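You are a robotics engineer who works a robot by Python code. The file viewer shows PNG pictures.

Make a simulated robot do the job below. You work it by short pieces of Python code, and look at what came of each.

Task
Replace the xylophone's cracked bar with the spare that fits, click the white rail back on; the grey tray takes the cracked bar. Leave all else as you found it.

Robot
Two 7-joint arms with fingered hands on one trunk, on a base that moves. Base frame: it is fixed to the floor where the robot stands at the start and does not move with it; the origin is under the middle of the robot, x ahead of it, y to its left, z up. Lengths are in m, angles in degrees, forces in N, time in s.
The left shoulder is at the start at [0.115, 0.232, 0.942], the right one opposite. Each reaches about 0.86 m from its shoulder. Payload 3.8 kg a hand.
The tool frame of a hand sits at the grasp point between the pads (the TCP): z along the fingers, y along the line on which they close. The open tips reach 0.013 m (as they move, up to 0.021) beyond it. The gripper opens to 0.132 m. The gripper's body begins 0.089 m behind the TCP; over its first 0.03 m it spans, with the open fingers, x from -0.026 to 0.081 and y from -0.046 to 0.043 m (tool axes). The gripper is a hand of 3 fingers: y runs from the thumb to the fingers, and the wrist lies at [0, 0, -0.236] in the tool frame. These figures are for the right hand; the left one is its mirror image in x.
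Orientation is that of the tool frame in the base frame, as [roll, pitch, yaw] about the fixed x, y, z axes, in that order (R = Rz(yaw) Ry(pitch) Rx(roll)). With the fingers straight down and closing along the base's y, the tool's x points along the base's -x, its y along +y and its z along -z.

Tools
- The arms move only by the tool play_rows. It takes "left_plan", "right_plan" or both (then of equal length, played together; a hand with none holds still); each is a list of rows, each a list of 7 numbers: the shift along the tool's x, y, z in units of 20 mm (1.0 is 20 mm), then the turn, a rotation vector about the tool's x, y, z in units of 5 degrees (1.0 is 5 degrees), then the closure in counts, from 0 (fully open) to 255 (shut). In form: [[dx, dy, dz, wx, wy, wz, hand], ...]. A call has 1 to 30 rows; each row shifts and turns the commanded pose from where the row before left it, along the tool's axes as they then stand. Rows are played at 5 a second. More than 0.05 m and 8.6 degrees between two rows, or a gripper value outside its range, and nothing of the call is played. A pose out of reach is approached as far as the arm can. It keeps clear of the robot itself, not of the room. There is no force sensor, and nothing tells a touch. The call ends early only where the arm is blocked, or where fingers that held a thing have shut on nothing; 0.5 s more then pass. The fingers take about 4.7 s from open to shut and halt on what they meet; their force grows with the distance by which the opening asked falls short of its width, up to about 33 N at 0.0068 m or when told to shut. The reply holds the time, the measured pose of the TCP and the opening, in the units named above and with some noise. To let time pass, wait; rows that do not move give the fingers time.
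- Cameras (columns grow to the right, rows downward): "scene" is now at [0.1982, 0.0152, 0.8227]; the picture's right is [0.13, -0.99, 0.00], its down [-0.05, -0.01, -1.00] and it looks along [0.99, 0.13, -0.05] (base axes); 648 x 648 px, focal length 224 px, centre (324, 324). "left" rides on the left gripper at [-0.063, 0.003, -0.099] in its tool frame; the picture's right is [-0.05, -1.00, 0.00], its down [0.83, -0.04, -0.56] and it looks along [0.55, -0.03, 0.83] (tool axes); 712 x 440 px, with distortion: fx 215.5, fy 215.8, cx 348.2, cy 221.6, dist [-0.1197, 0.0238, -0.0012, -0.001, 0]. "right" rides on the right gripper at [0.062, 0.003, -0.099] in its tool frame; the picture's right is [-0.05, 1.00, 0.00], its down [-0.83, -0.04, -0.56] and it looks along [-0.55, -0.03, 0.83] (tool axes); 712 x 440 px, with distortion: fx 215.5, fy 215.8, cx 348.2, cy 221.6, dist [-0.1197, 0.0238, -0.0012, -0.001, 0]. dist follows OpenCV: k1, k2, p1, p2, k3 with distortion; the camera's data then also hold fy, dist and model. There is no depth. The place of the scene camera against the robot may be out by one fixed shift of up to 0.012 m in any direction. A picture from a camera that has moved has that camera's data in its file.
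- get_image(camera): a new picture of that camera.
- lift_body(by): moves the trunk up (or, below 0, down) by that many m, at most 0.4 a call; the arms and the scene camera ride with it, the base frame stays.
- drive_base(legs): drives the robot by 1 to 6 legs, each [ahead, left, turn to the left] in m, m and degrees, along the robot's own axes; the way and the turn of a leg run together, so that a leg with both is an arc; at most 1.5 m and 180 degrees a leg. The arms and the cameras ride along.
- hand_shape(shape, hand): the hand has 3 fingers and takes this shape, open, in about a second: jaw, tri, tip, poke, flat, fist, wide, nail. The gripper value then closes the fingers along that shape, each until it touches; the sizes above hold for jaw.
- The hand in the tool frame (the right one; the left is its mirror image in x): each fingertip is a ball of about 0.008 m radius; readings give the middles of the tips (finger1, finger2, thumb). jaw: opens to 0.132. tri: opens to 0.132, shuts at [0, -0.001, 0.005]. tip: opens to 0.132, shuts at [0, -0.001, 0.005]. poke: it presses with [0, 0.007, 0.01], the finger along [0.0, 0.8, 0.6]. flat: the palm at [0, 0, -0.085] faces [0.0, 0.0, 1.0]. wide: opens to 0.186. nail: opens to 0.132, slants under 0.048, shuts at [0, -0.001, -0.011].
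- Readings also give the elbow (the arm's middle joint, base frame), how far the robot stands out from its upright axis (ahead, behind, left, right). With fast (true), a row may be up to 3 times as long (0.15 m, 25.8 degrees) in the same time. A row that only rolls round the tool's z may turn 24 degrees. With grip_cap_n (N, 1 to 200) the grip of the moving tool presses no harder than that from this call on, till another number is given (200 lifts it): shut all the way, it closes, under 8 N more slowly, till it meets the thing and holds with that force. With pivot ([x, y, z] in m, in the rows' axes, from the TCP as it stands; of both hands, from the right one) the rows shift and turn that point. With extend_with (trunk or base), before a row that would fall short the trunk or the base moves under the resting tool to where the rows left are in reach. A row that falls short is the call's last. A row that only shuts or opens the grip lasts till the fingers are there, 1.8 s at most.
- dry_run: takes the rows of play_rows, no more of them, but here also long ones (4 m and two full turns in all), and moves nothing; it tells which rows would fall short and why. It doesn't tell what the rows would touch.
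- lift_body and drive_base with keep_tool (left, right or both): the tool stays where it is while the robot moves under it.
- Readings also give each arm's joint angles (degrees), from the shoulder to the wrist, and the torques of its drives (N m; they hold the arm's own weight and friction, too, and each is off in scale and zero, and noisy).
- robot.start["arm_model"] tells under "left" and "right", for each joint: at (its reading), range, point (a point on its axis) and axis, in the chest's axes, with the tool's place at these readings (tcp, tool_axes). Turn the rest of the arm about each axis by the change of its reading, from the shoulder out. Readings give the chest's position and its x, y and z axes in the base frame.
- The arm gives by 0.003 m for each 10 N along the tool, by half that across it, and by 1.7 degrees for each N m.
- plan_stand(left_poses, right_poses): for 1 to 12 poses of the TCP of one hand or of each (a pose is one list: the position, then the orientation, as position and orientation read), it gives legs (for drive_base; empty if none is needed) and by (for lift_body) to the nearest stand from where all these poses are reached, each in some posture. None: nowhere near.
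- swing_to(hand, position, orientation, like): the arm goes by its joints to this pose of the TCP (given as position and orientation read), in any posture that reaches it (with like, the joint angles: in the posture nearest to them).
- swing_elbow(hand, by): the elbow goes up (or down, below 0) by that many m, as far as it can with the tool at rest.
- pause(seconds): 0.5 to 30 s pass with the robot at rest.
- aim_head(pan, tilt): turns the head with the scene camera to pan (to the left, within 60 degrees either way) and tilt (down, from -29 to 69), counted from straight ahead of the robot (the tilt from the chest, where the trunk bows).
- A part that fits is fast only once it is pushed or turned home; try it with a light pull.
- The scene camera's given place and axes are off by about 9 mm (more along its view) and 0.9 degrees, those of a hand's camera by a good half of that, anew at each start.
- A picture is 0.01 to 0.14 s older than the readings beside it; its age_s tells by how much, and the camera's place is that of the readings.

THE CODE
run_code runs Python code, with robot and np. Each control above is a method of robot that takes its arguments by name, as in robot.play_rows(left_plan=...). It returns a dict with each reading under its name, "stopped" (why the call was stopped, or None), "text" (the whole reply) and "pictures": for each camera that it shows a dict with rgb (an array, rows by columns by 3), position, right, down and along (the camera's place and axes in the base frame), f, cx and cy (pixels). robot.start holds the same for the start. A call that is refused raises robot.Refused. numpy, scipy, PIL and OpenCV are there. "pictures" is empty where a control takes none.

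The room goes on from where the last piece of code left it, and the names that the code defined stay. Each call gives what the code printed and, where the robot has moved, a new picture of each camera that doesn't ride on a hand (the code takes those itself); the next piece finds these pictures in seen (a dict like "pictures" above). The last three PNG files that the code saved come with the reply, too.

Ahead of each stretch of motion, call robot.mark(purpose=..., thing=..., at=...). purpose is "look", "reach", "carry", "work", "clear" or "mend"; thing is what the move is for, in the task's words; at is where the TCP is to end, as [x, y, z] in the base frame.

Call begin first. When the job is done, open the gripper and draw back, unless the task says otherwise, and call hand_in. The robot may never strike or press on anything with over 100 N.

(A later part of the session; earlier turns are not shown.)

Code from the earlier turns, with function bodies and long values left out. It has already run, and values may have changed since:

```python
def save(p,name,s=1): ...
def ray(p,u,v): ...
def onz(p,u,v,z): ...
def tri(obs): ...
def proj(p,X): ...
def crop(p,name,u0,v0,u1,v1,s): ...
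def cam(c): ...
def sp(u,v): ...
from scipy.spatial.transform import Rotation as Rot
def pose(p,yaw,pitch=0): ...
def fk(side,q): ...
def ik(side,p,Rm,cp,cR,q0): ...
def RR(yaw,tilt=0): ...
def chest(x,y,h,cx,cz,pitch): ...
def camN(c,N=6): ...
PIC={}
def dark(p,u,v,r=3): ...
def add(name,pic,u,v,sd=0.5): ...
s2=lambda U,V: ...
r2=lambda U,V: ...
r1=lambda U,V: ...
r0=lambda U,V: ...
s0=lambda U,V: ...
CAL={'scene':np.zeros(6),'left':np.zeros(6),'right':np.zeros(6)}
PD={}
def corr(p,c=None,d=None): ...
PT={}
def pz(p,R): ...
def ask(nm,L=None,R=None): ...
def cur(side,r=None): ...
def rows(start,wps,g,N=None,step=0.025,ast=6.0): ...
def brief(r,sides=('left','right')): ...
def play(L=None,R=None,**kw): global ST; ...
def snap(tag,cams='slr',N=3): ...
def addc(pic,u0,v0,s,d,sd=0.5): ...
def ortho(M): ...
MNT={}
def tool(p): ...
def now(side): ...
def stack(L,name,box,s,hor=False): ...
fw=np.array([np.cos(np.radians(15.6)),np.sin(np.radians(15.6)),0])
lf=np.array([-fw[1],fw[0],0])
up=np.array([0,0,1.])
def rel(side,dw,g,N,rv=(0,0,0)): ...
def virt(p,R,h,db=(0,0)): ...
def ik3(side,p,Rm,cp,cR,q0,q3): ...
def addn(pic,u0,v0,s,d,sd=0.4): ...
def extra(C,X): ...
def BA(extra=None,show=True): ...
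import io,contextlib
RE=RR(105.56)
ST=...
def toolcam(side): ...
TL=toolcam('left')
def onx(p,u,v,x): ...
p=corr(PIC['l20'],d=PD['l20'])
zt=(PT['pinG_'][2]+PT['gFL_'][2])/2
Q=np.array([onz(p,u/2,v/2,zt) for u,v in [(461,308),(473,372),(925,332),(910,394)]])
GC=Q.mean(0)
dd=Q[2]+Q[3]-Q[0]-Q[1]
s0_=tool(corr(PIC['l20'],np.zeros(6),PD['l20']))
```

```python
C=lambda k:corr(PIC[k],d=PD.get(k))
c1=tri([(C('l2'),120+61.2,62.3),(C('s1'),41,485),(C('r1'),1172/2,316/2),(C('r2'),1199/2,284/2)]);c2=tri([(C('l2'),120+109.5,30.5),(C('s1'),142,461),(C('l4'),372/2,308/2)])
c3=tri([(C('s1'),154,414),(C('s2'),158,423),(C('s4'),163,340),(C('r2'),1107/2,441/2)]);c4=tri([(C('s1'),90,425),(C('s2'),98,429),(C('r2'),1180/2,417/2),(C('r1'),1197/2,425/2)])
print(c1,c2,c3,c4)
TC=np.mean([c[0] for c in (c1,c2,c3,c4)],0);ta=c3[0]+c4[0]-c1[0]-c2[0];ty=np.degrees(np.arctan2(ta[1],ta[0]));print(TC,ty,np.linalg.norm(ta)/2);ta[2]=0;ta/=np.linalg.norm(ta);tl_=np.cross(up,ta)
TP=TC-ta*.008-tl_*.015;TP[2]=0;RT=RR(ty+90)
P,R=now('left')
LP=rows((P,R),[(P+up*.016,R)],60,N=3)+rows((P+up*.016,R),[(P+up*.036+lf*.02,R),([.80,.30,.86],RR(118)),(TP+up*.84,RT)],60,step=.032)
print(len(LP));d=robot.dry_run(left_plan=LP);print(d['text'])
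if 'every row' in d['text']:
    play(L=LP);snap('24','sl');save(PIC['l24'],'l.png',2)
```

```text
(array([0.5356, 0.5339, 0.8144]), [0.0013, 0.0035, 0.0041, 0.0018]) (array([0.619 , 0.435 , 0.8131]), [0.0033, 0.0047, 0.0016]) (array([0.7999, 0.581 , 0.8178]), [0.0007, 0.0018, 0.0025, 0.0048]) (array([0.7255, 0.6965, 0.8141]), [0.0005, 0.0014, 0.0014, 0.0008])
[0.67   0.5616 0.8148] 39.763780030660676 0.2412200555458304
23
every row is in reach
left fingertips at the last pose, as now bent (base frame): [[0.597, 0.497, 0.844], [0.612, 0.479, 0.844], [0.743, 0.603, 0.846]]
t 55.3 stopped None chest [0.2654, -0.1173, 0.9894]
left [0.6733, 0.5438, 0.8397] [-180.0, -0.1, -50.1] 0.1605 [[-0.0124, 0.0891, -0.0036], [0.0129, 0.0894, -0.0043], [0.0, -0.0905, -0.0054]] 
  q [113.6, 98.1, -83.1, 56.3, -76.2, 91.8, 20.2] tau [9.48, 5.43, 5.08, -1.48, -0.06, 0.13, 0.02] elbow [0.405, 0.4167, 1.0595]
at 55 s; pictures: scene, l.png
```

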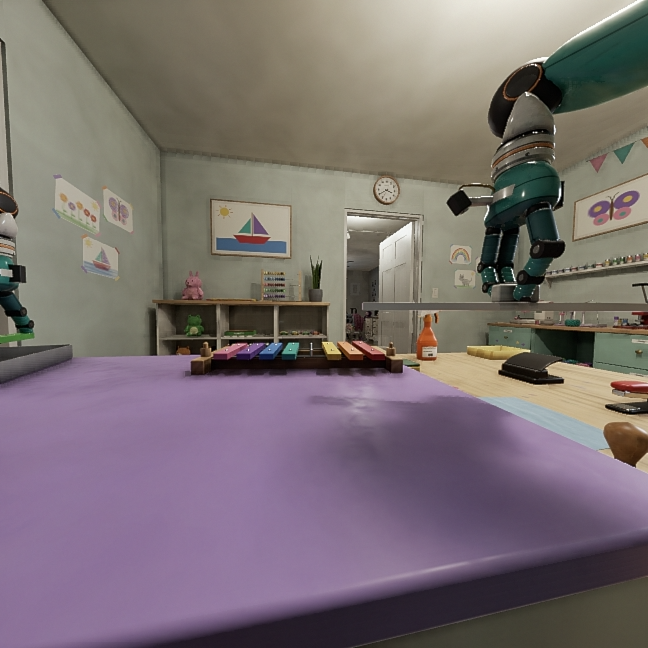

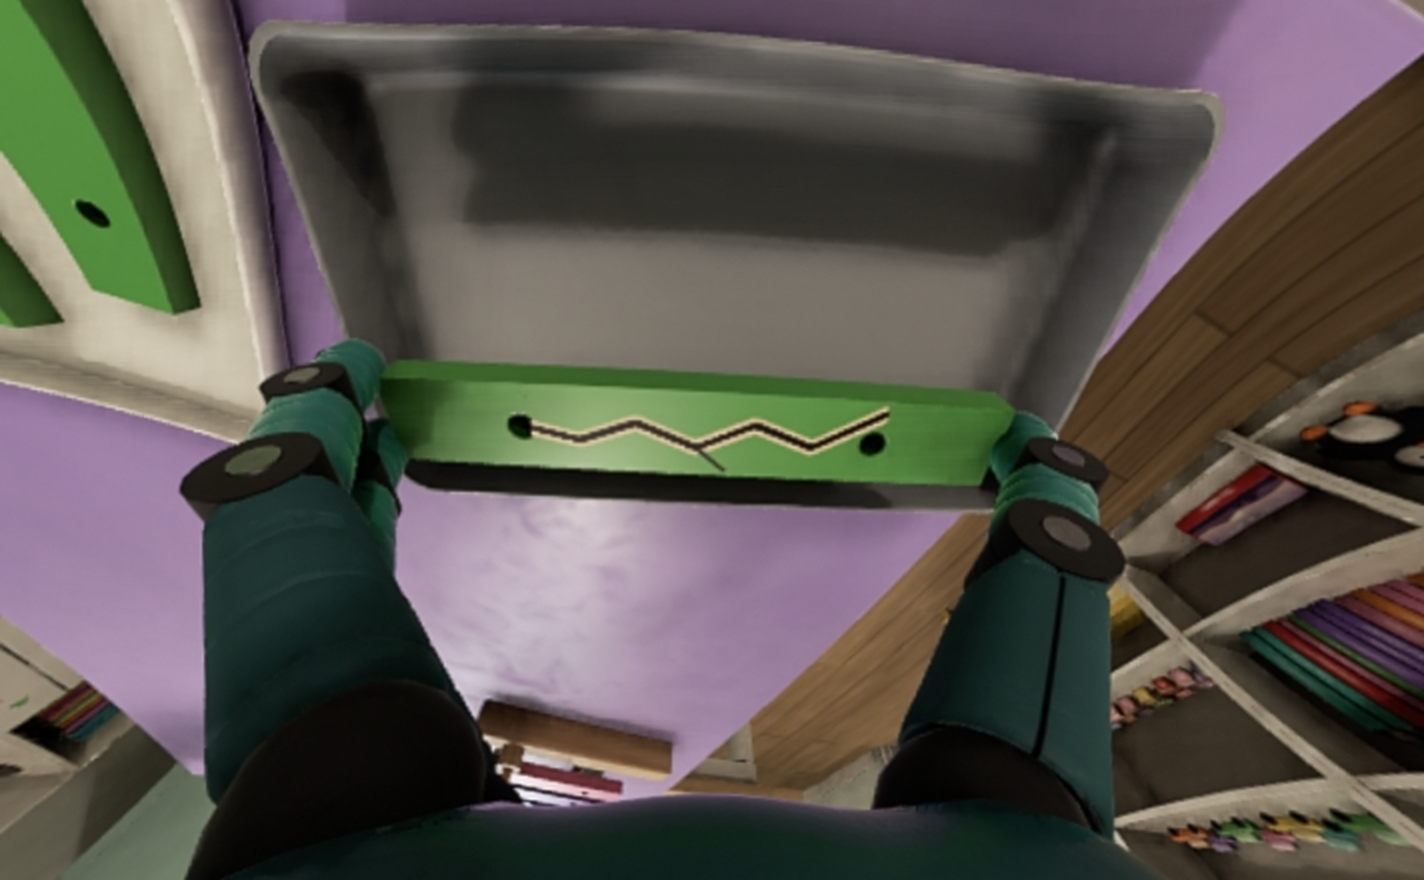

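```python
p=C('l24');P,R=tool(PIC['l24'])
E=[(onz(p,u/2,v/2,.8145)-P)@ta for u,v in [(268,130),(338,320),(1195,180),(1085,385)]];print(E,[(onz(p,u/2,v/2,.8145)-P)@tl_ for u,v in [(700,31),(700,505)]])
off=float(np.mean(E));assert abs(off)<.02
play(L=rows((P,R),[(P+ta*off-up*.02,R),(np.r_[(P+ta*off)[:2],.7905],R)],60,N=8))
snap('25','l')
robot.mark(purpose='clear',thing='cracked bar',at=[.678,.548,.85])
play(L=[[0,0,0,0,0,0,10]]*2)
snap('26','l');stack(['l25','l26'],'l.png',(0,0,712,330),2)
```

```text
[np.float64(-0.11636567016644477), np.float64(-0.11548133395940317), np.float64(0.13495257389399865), np.float64(0.1364493484449809)] [np.float64(0.08635235692515507), np.float64(-0.05465166734337005)]
t 57.2 stopped None chest [0.2653, -0.1174, 0.9894]
left [0.6806, 0.5506, 0.7905] [-180.0, -0.1, -50.1] 0.1605 [[-0.0124, 0.0891, -0.0036], [0.0129, 0.0894, -0.0043], [0.0, -0.0905, -0.0054]] 
  q [107.2, 95.5, -84.0, 53.7, -73.3, 85.3, 18.4] tau [9.21, 6.66, 4.82, -1.37, -0.08, -0.02, 0.03] elbow [0.4169, 0.4185, 1.0409]
t 58.6 stopped None chest [0.2653, -0.1174, 0.9894]
left [0.6808, 0.5504, 0.7907] [-180.0, -0.1, -50.1] 0.1794 [[-0.0117, 0.0987, -0.01], [0.0124, 0.099, -0.0098], [0.0, -0.0979, -0.0118]] 
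  q [107.2, 95.5, -84.0, 53.7, -73.3, 85.3, 18.4] tau [9.34, 7.38, 4.58, -1.74, -0.03, 0.05, 0.01] elbow [0.4169, 0.4185, 1.0409]
at 59 s; pictures: scene, l.png
```

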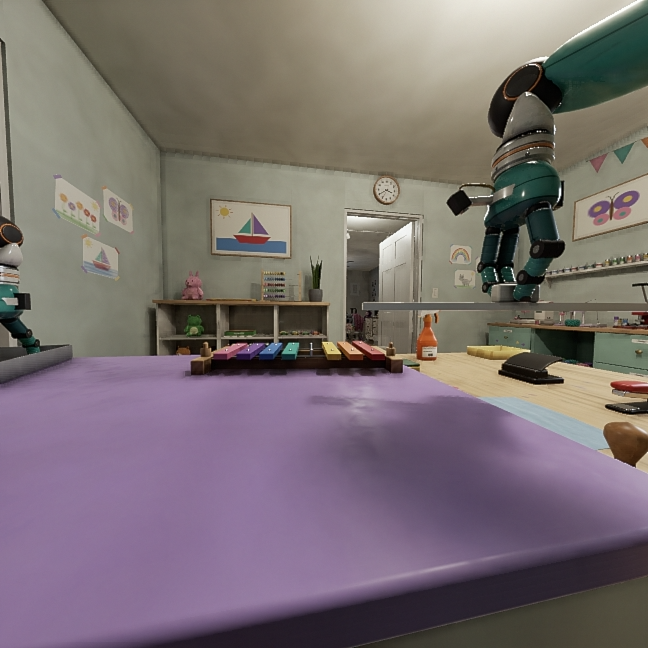

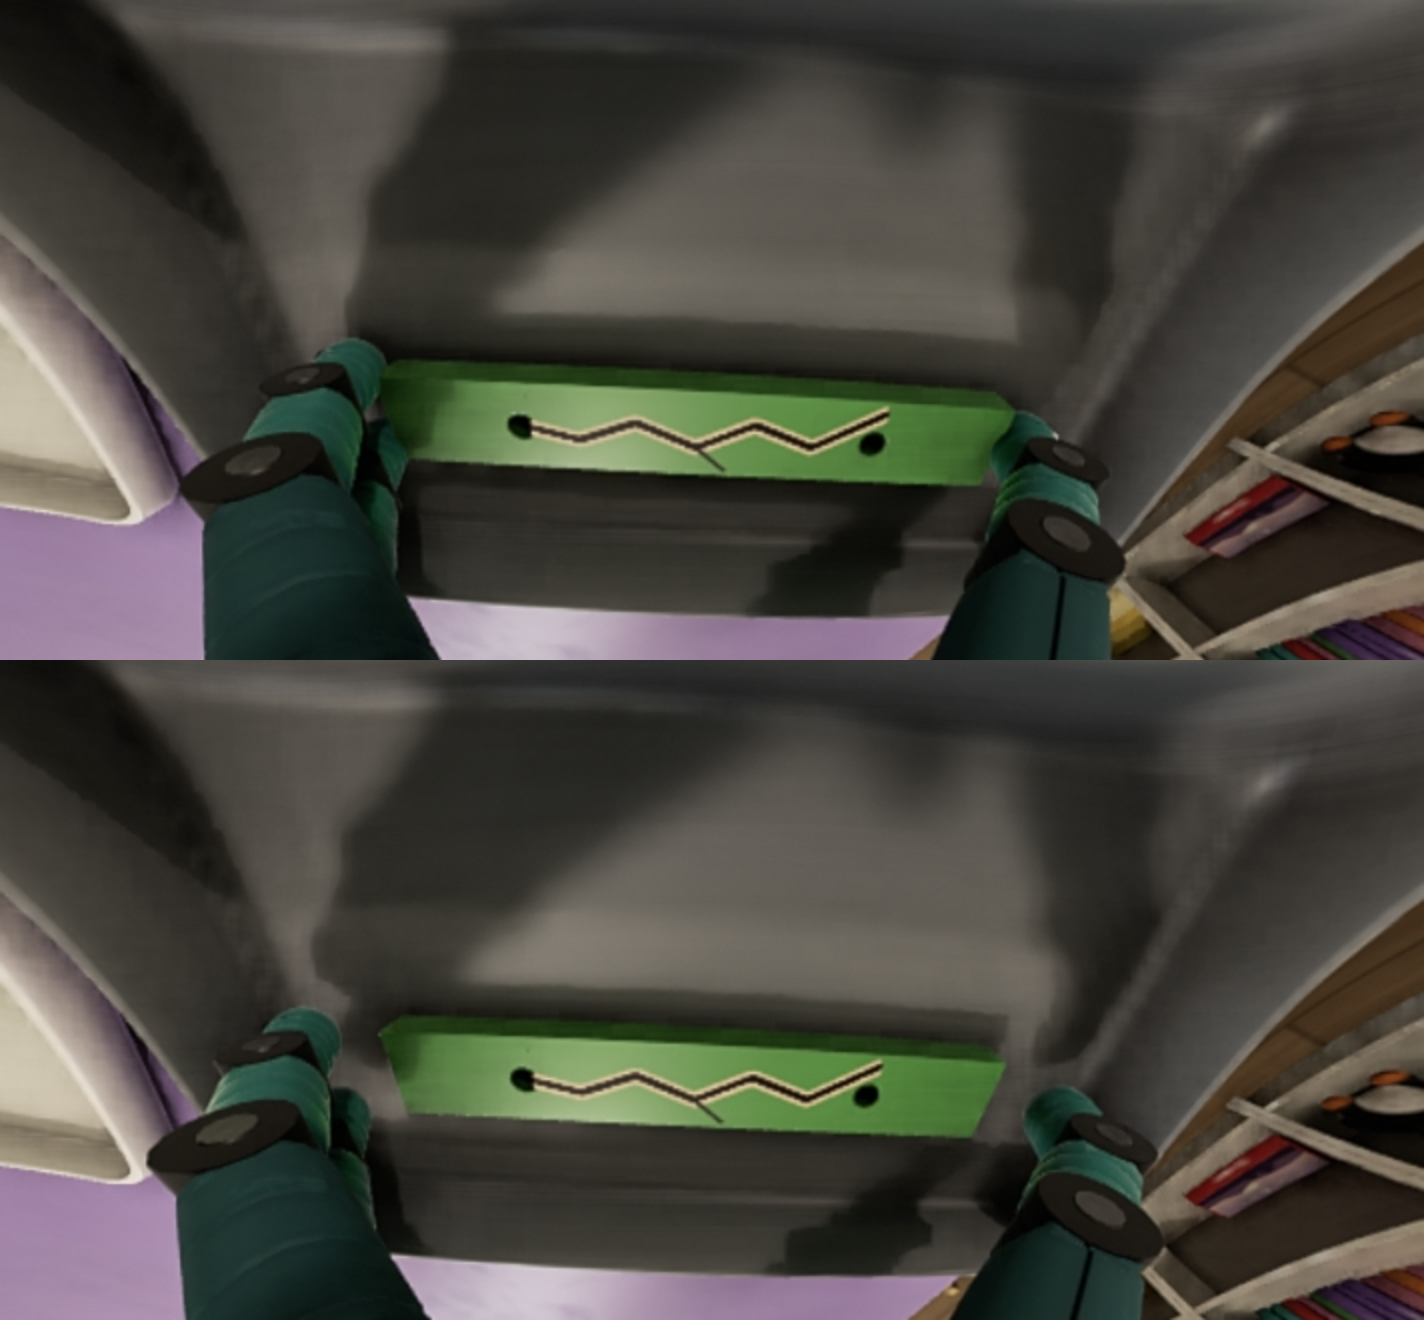

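```python
def virt(p,R,turn):
    b=np.r_[ST['robot x, y, heading'][:2],0];Rz=Rot.from_euler('z',-turn,degrees=True).as_matrix()
    return b+Rz@(np.array(p)-b),Rz@R
SC=(PT['h4']+PT['h5'])/2;dd=PT['h4']-PT['h5'];sy=np.degrees(np.arctan2(dd[1],dd[0]));print(SC,sy)
W=virt(np.r_[SC[:2],.835],RR(sy+90),10)
P,R=now('left')
LP=rows((P,R),[(P+up*.035,R),(P+up*.055-ta*.02,R),W],6,N=19)
d=robot.dry_run(left_plan=LP+rows(W,[(W[0]-up*.046,W[1])],6,N=2));print(d['text'])
if 'every row' in d['text']:
    robot.mark(purpose='reach',thing='spare bar that fits',at=[float(SC[0]),float(SC[1]),.79])
    play(L=LP);snap('27','l')
    ST=robot.drive_base(legs=[[0,0,10]]);brief(ST);print(ST['robot x, y, heading'])
    snap('28','l');save(PIC['l27'],'l2.png',2);save(PIC['l28'],'l.png',2)
```

```text
[0.3758 0.4389 0.7967] 111.74121051783231
every row is in reach
left fingertips at the last pose, as now bent (base frame): [[0.478, 0.302, 0.8], [0.502, 0.307, 0.8], [0.45, 0.497, 0.802]]
t 62.8 stopped None chest [0.2654, -0.1174, 0.9889]
left [0.4702, 0.4005, 0.8353] [-179.7, -0.2, 11.8] 0.1804 [[-0.0118, 0.0978, -0.01], [0.0126, 0.0981, -0.0101], [0.0006, -0.1003, -0.0141]] 
  q [114.6, 140.6, -84.2, 124.8, -72.9, 84.6, 107.4] tau [0.17, 1.67, 5.37, -1.83, 0.06, 0.12, -0.06] elbow [0.1734, 0.4018, 1.0897]
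t 64.0 stopped None chest [0.2624, -0.1078, 0.99]
left [0.3748, 0.439, 0.8357] [-179.8, -0.1, 21.8] 0.1804 [[-0.0118, 0.0978, -0.01], [0.0126, 0.0981, -0.0101], [0.0006, -0.1003, -0.0141]] 
  q [114.6, 140.5, -84.3, 124.7, -72.9, 84.6, 107.3] tau [-0.49, 1.64, 5.49, -1.51, -0.1, 0.11, 0.04] elbow [0.0796, 0.3846, 1.0891]
right [0.7682, -0.1846, 0.9227] [-179.8, -0.2, 104.9] 0.0139 [[0.0122, 0.0119, 0.0042], [-0.0127, 0.0119, 0.0041], [-0.0001, -0.014, 0.0028]] 
  q [147.4, 73.1, -96.2, 97.6, 115.3, -91.2, 52.5] tau [13.65, 0.74, 7.58, -2.85, -0.12, 0.15, 0.16] elbow [0.6313, -0.449, 1.136]
[0.2043, -0.1236, 14.1]
at 64 s; pictures: scene, l2.png, l.png
```

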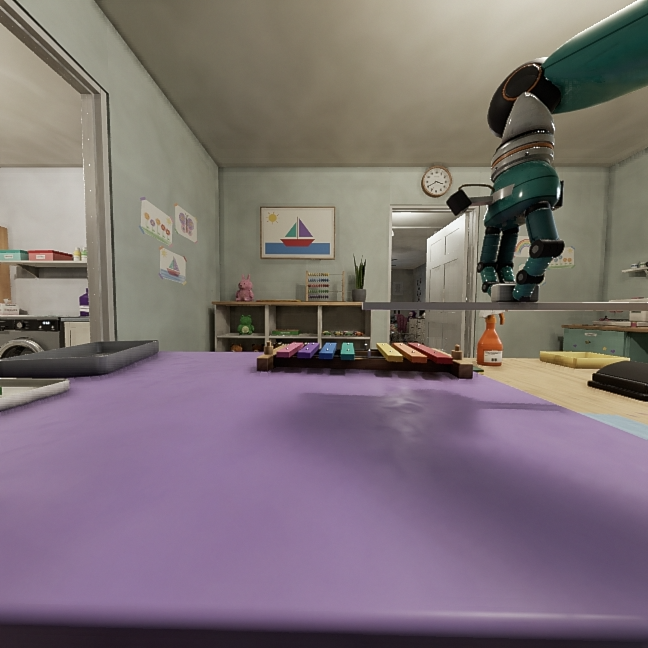

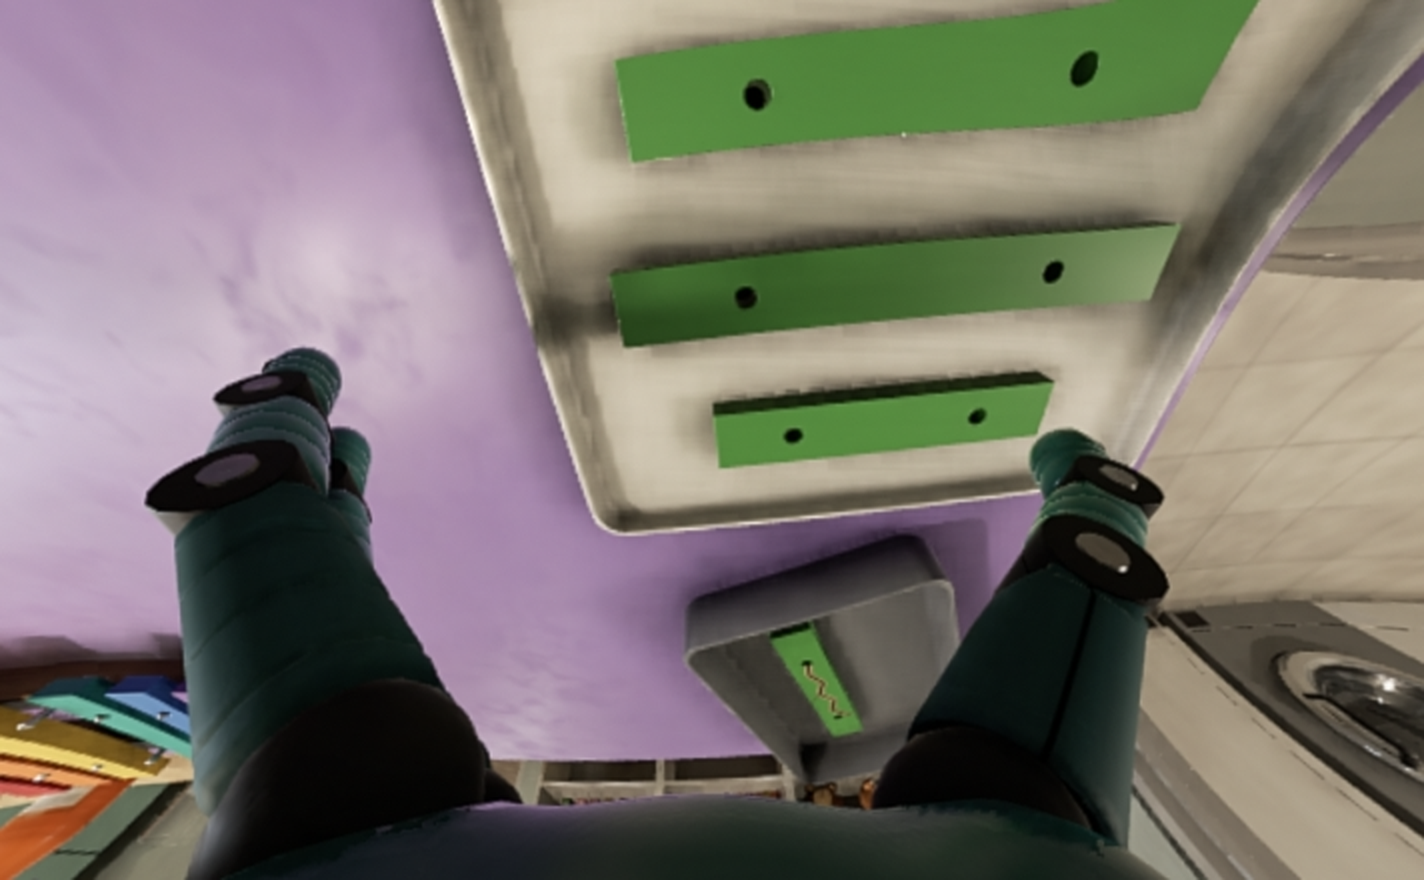

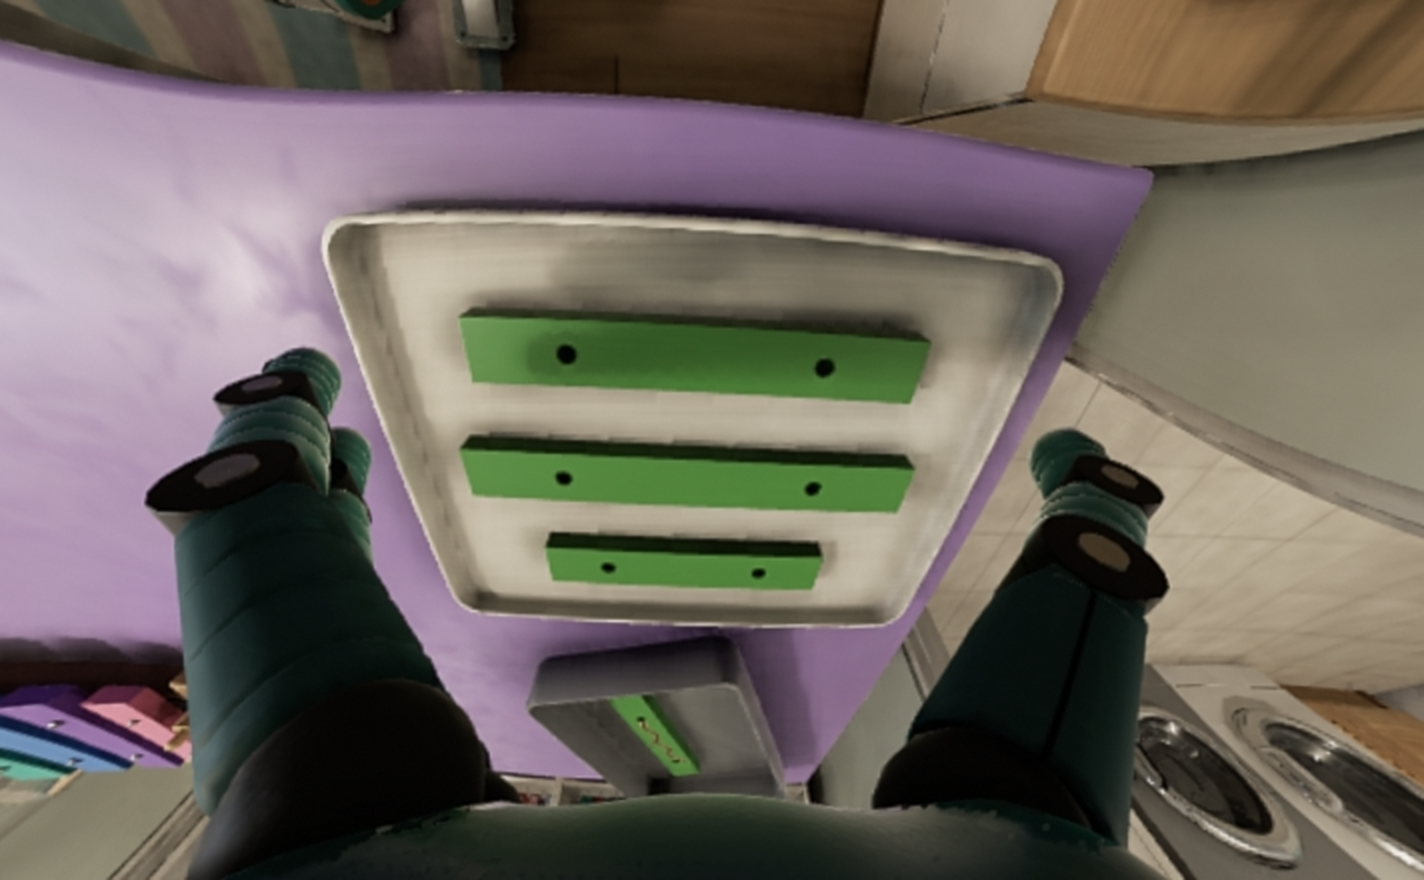

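```python
for k,d in {'l28':{'h5':(566,354),'h4':(824,367),'h3':(563,478),'h2':(812,488),'h1':(608,567),'h0':(758,573)},'l27':{'h3':(745,297),'h2':(1053,271),'h1':(793,435),'h0':(977,416),'h4':(1084,68)}}.items():
    for nm,(u,v) in d.items(): add(nm,k,*dark(PIC[k],u/2,v/2,12 if v<100 else 7 if v<500 else 4),0.3)
with contextlib.redirect_stdout(io.StringIO()): BA(extra)
print(CAL['left'],PD['l28'],[np.linalg.norm(PT['h%d'%i]-PT['h%d'%(i+1)]) for i in (0,2,4)],np.linalg.norm(PT['pinG_']-PT['nG_']))
SC=(PT['h4']+PT['h5'])/2;dd=PT['h4']-PT['h5'];sy=np.degrees(np.arctan2(dd[1],dd[0]));print(SC,sy)
Q=np.array([onz(C('l28'),u/2,v/2,SC[2]) for u,v in [(459,318),(472,381),(930,341),(911,403)]]);print(Q.mean(0),np.linalg.norm(Q[2]+Q[3]-Q[0]-Q[1])/2)
s0_=tool(corr(PIC['l28'],np.zeros(6),PD['l28']));print(s0_[0])
LP=rows(s0_,[(np.r_[SC[:2],SC[2]-.0072],s0_[1])],6,N=7)
d=robot.dry_run(left_plan=LP);print(d['text'])
if 'every row' in d['text']:
    play(L=LP);snap('29','l');stack(['l21','l29'],'l.png',(90,120,610,320),2.8)
```

```text
[-0.0014  0.0057  0.0018  0.0057  0.0024 -0.0022] [ 0.0007  0.0002 -0.     -0.0001  0.0003  0.0001] [np.float64(0.0742264614541098), np.float64(0.10478642871160578), np.float64(0.09068445510562442)] 0.09039664604762415
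[0.3758 0.4389 0.7954] 111.69576671124653
[0.3755 0.4387 0.7954] 0.16327097722706102
[0.3744 0.4387 0.8349]
every row is in reach
left fingertips at the last pose, as now bent (base frame): [[0.401, 0.344, 0.798], [0.423, 0.353, 0.798], [0.338, 0.532, 0.803]]
t 65.9 stopped None chest [0.2623, -0.1077, 0.9901]
left [0.375, 0.4398, 0.7879] [-179.7, -0.1, 21.9] 0.1804 [[-0.0118, 0.0978, -0.01], [0.0126, 0.0981, -0.0101], [0.0006, -0.1003, -0.0141]] 
  q [111.2, 138.9, -91.1, 126.4, -77.3, 75.1, 108.3] tau [-0.01, 2.4, 5.0, -1.71, -0.07, -0.06, -0.05] elbow [0.0894, 0.3897, 1.0913]
at 66 s; pictures: scene, l.png
```

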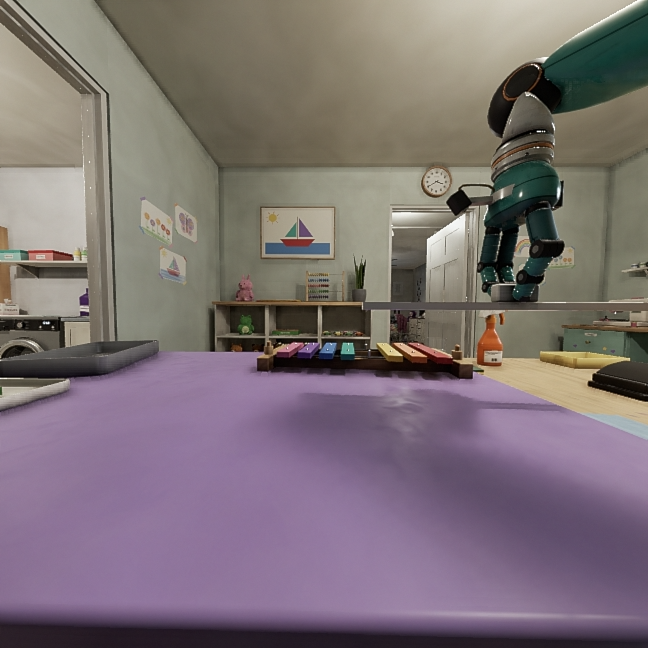

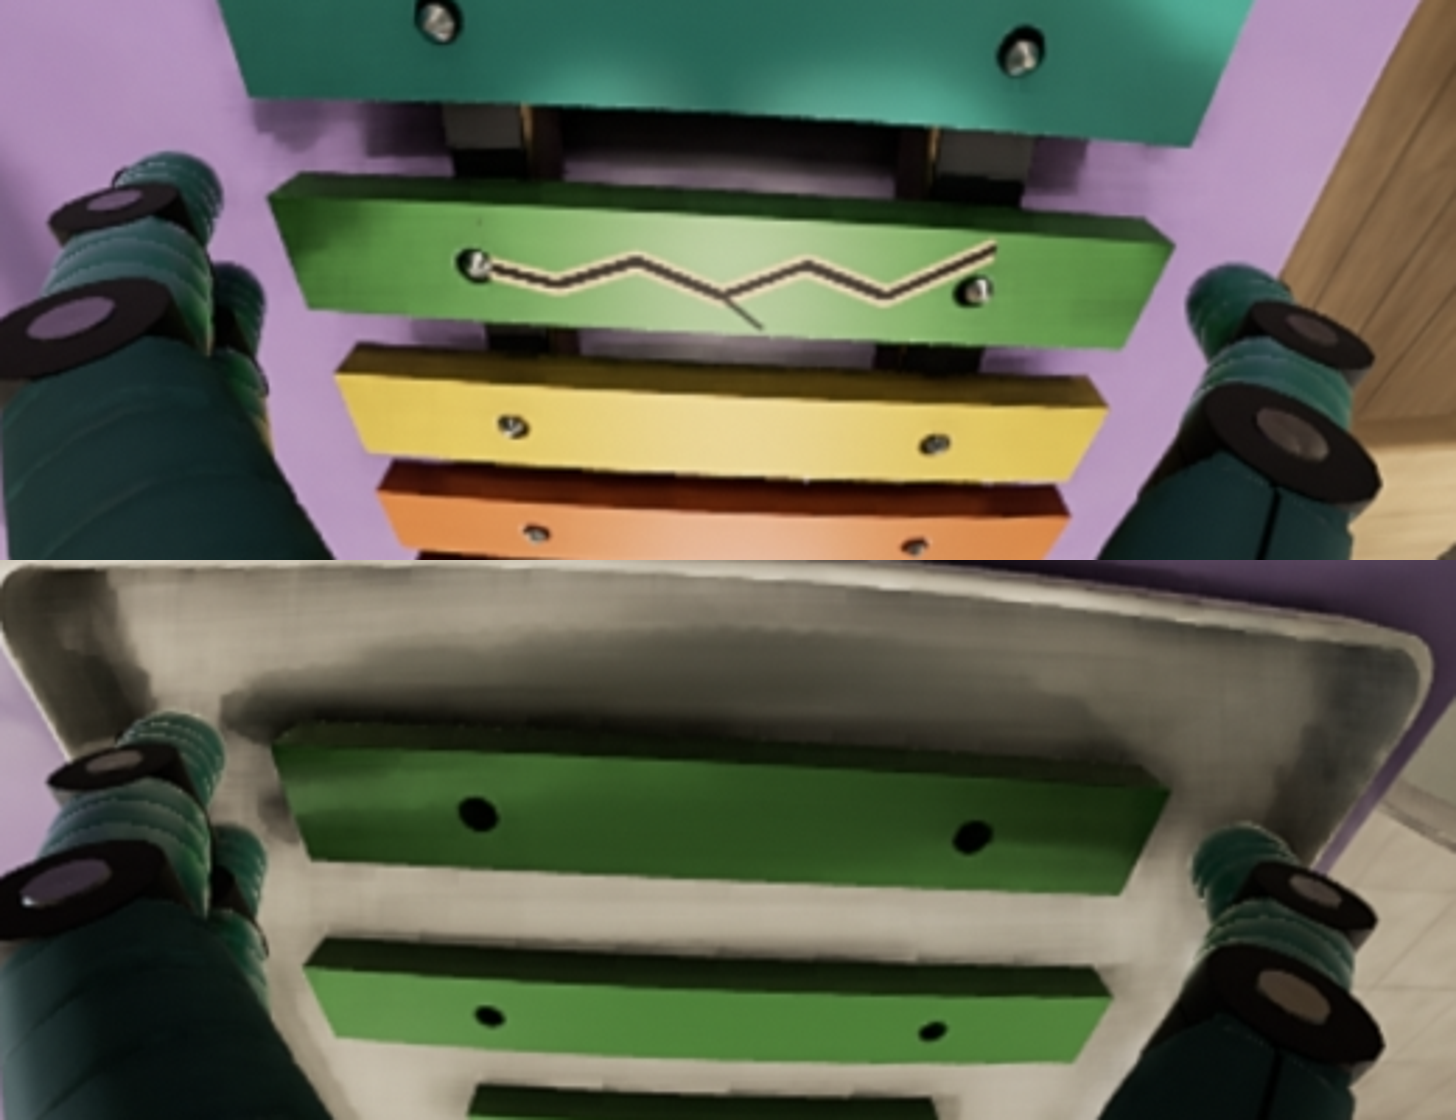

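```python
play(L=[[-.075,0,0,0,0,0,6]]+[[0,0,0,0,0,0,60]]*3,grip_cap_n=8)
snap('30','l')
robot.mark(purpose='carry',thing='spare bar that fits',at=[.884,.026,.811])
play(L=rel('left',up*.012,60,4))
snap('31','l');stack(['l23','l30','l31'],'l.png',(90,140,610,280),2.8)
```

```text
t 67.4 stopped None chest [0.2623, -0.1078, 0.9899]
left [0.3748, 0.4389, 0.7891] [-179.6, -0.2, 21.8] 0.1612 [[-0.0121, 0.0879, -0.0051], [0.0121, 0.0877, -0.0038], [0.0002, -0.0895, -0.0051]] 
  q [112.8, 139.1, -92.0, 126.5, -77.8, 76.1, 108.5] tau [-0.5, 1.94, 5.14, -1.17, -0.14, 0.11, 0.06] elbow [0.0877, 0.39, 1.0896]
t 68.6 stopped None chest [0.2623, -0.1077, 0.9899]
left [0.3744, 0.4382, 0.8016] [-179.7, -0.2, 21.9] 0.1607 [[-0.0121, 0.0879, -0.0051], [0.0121, 0.0877, -0.0038], [0.0002, -0.0895, -0.0051]] 
  q [113.0, 139.8, -89.7, 126.3, -76.2, 78.2, 108.0] tau [0.66, 2.12, 5.15, -1.73, 0.0, 0.1, -0.01] elbow [0.085, 0.3897, 1.0901]
at 69 s; pictures: scene, l.png
```

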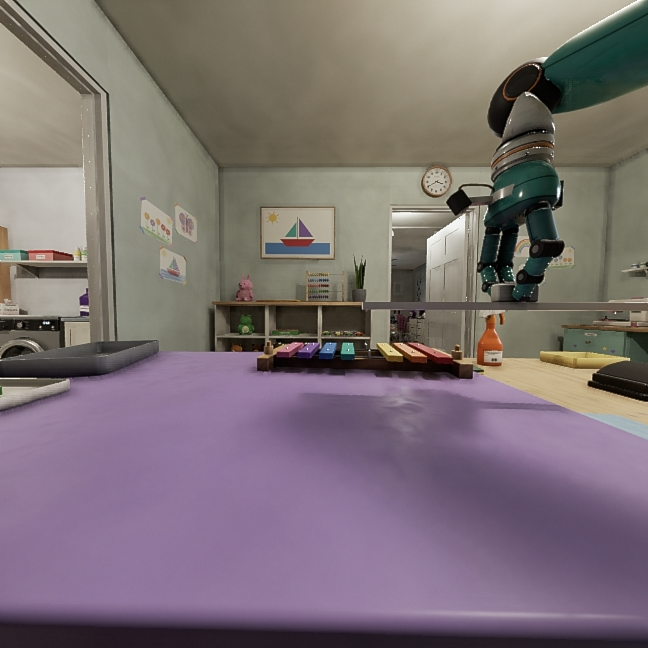

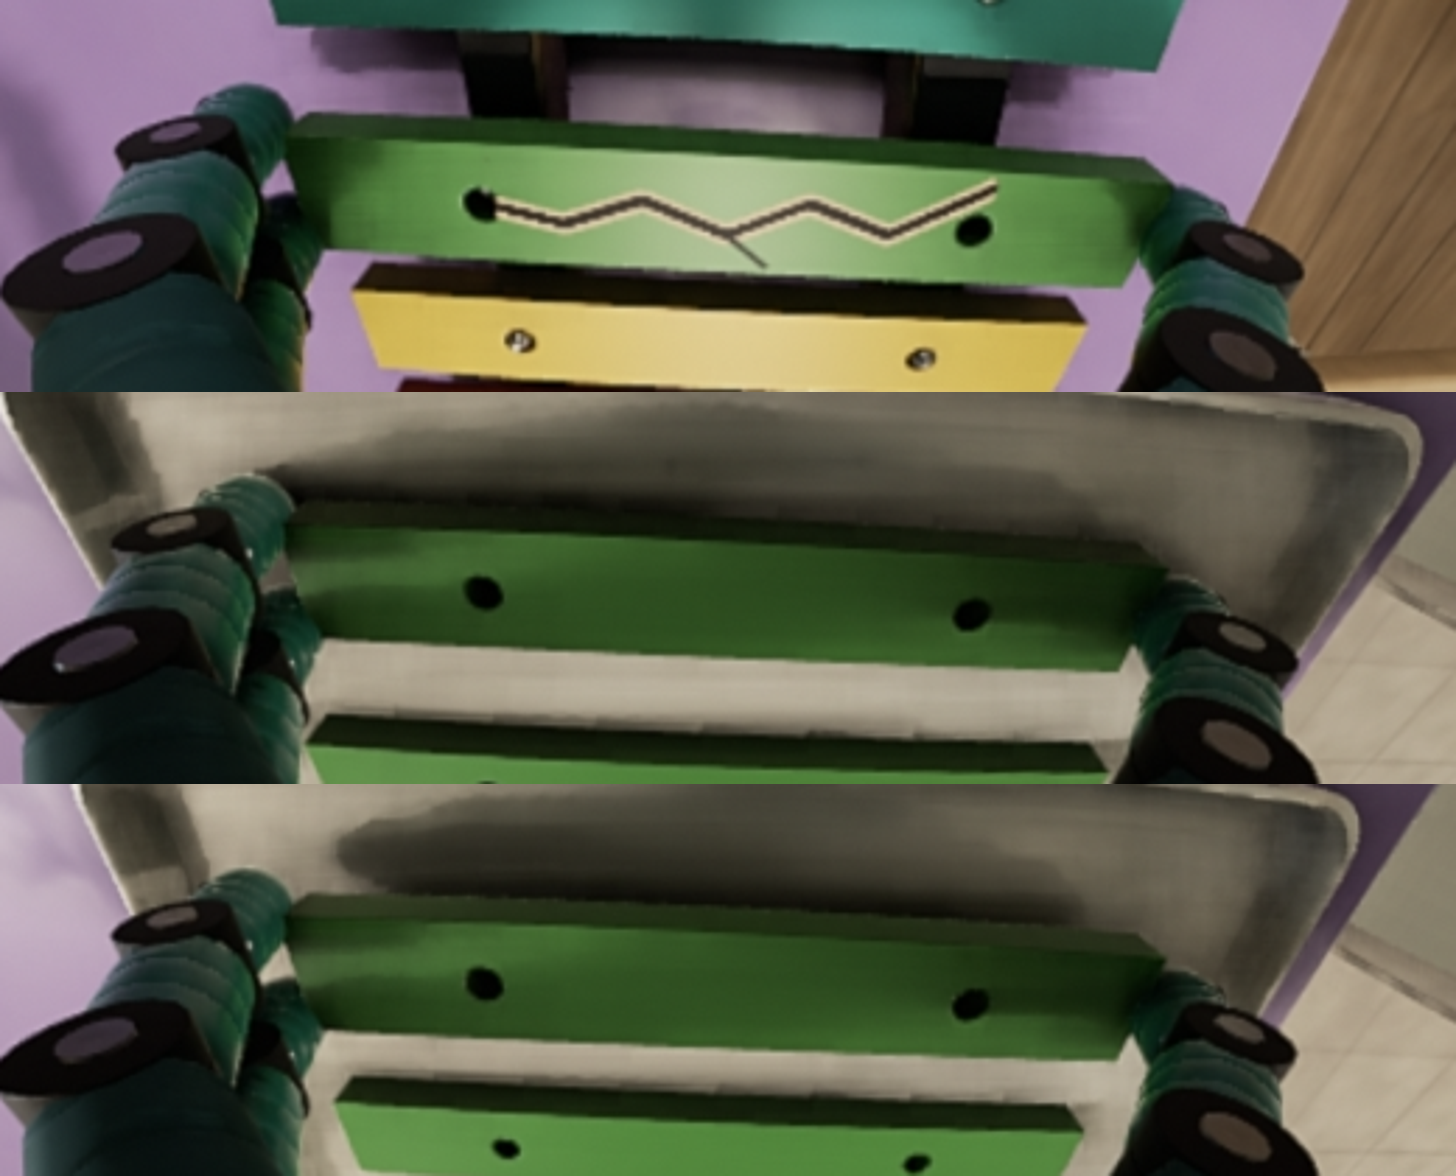

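```python
PC=(PT['pinG_']+PT['nG_'])/2;dd=PT['pinG_']-PT['nG_'];py=np.degrees(np.arctan2(dd[1],dd[0]));print(PC,py)
W=virt(np.r_[PC[:2],.858],RR(py+90),-10)
P,R=now('left')
LP=rows((P,R),[(P+up*.03+np.array([.008,-.005,0]),R),([.58,.33,.86],RR(165)),W],60,step=.032)
print(len(LP));d=robot.dry_run(left_plan=LP);print(d['text'])
if 'every row' in d['text']:
    play(L=LP);snap('32','l')
    if ST['stopped'] is None:
        ST=robot.drive_base(legs=[[0,0,-10]]);brief(ST,['left']);print(ST['robot x, y, heading'])
    snap('33','ls');save(PIC['l32'],'l2.png',2);save(PIC['l33'],'l.png',2);crop(PIC['s33'],'s.png',262,305,362,375,14)
```

```text
[0.8841 0.0259 0.8198] 15.373737169780604
21
every row is in reach
left fingertips at the last pose, as now bent (base frame): [[0.763, 0.116, 0.863], [0.774, 0.094, 0.863], [0.929, 0.181, 0.864]]
t 73.4 stopped None chest [0.2645, -0.1092, 0.9891]
left [0.8471, 0.1439, 0.8589] [-179.9, 0.2, -64.7] 0.16 [[-0.0121, 0.0879, -0.0051], [0.0121, 0.0877, -0.0038], [0.0002, -0.0895, -0.0051]] 
  q [130.3, 34.7, -76.9, 39.3, -84.8, 98.1, 44.4] tau [19.76, 4.85, 3.65, -0.67, -0.16, -0.01, 0.04] elbow [0.5616, 0.2134, 1.051]
t 74.6 stopped None chest [0.2641, -0.1186, 0.9891]
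left [0.8848, 0.0288, 0.8596] [-179.9, 0.1, -74.7] 0.16 [[-0.0121, 0.0879, -0.0051], [0.0121, 0.0877, -0.0038], [0.0002, -0.0895, -0.0051]] 
  q [130.3, 34.8, -76.9, 39.2, -84.8, 98.0, 44.5] tau [19.69, 5.05, 3.76, -0.1, -0.03, -0.04, 0.0] elbow [0.6115, 0.144, 1.0513]
[0.2082, -0.1196, 4.2]
at 75 s; pictures: scene, l2.png, l.png, s.png
```

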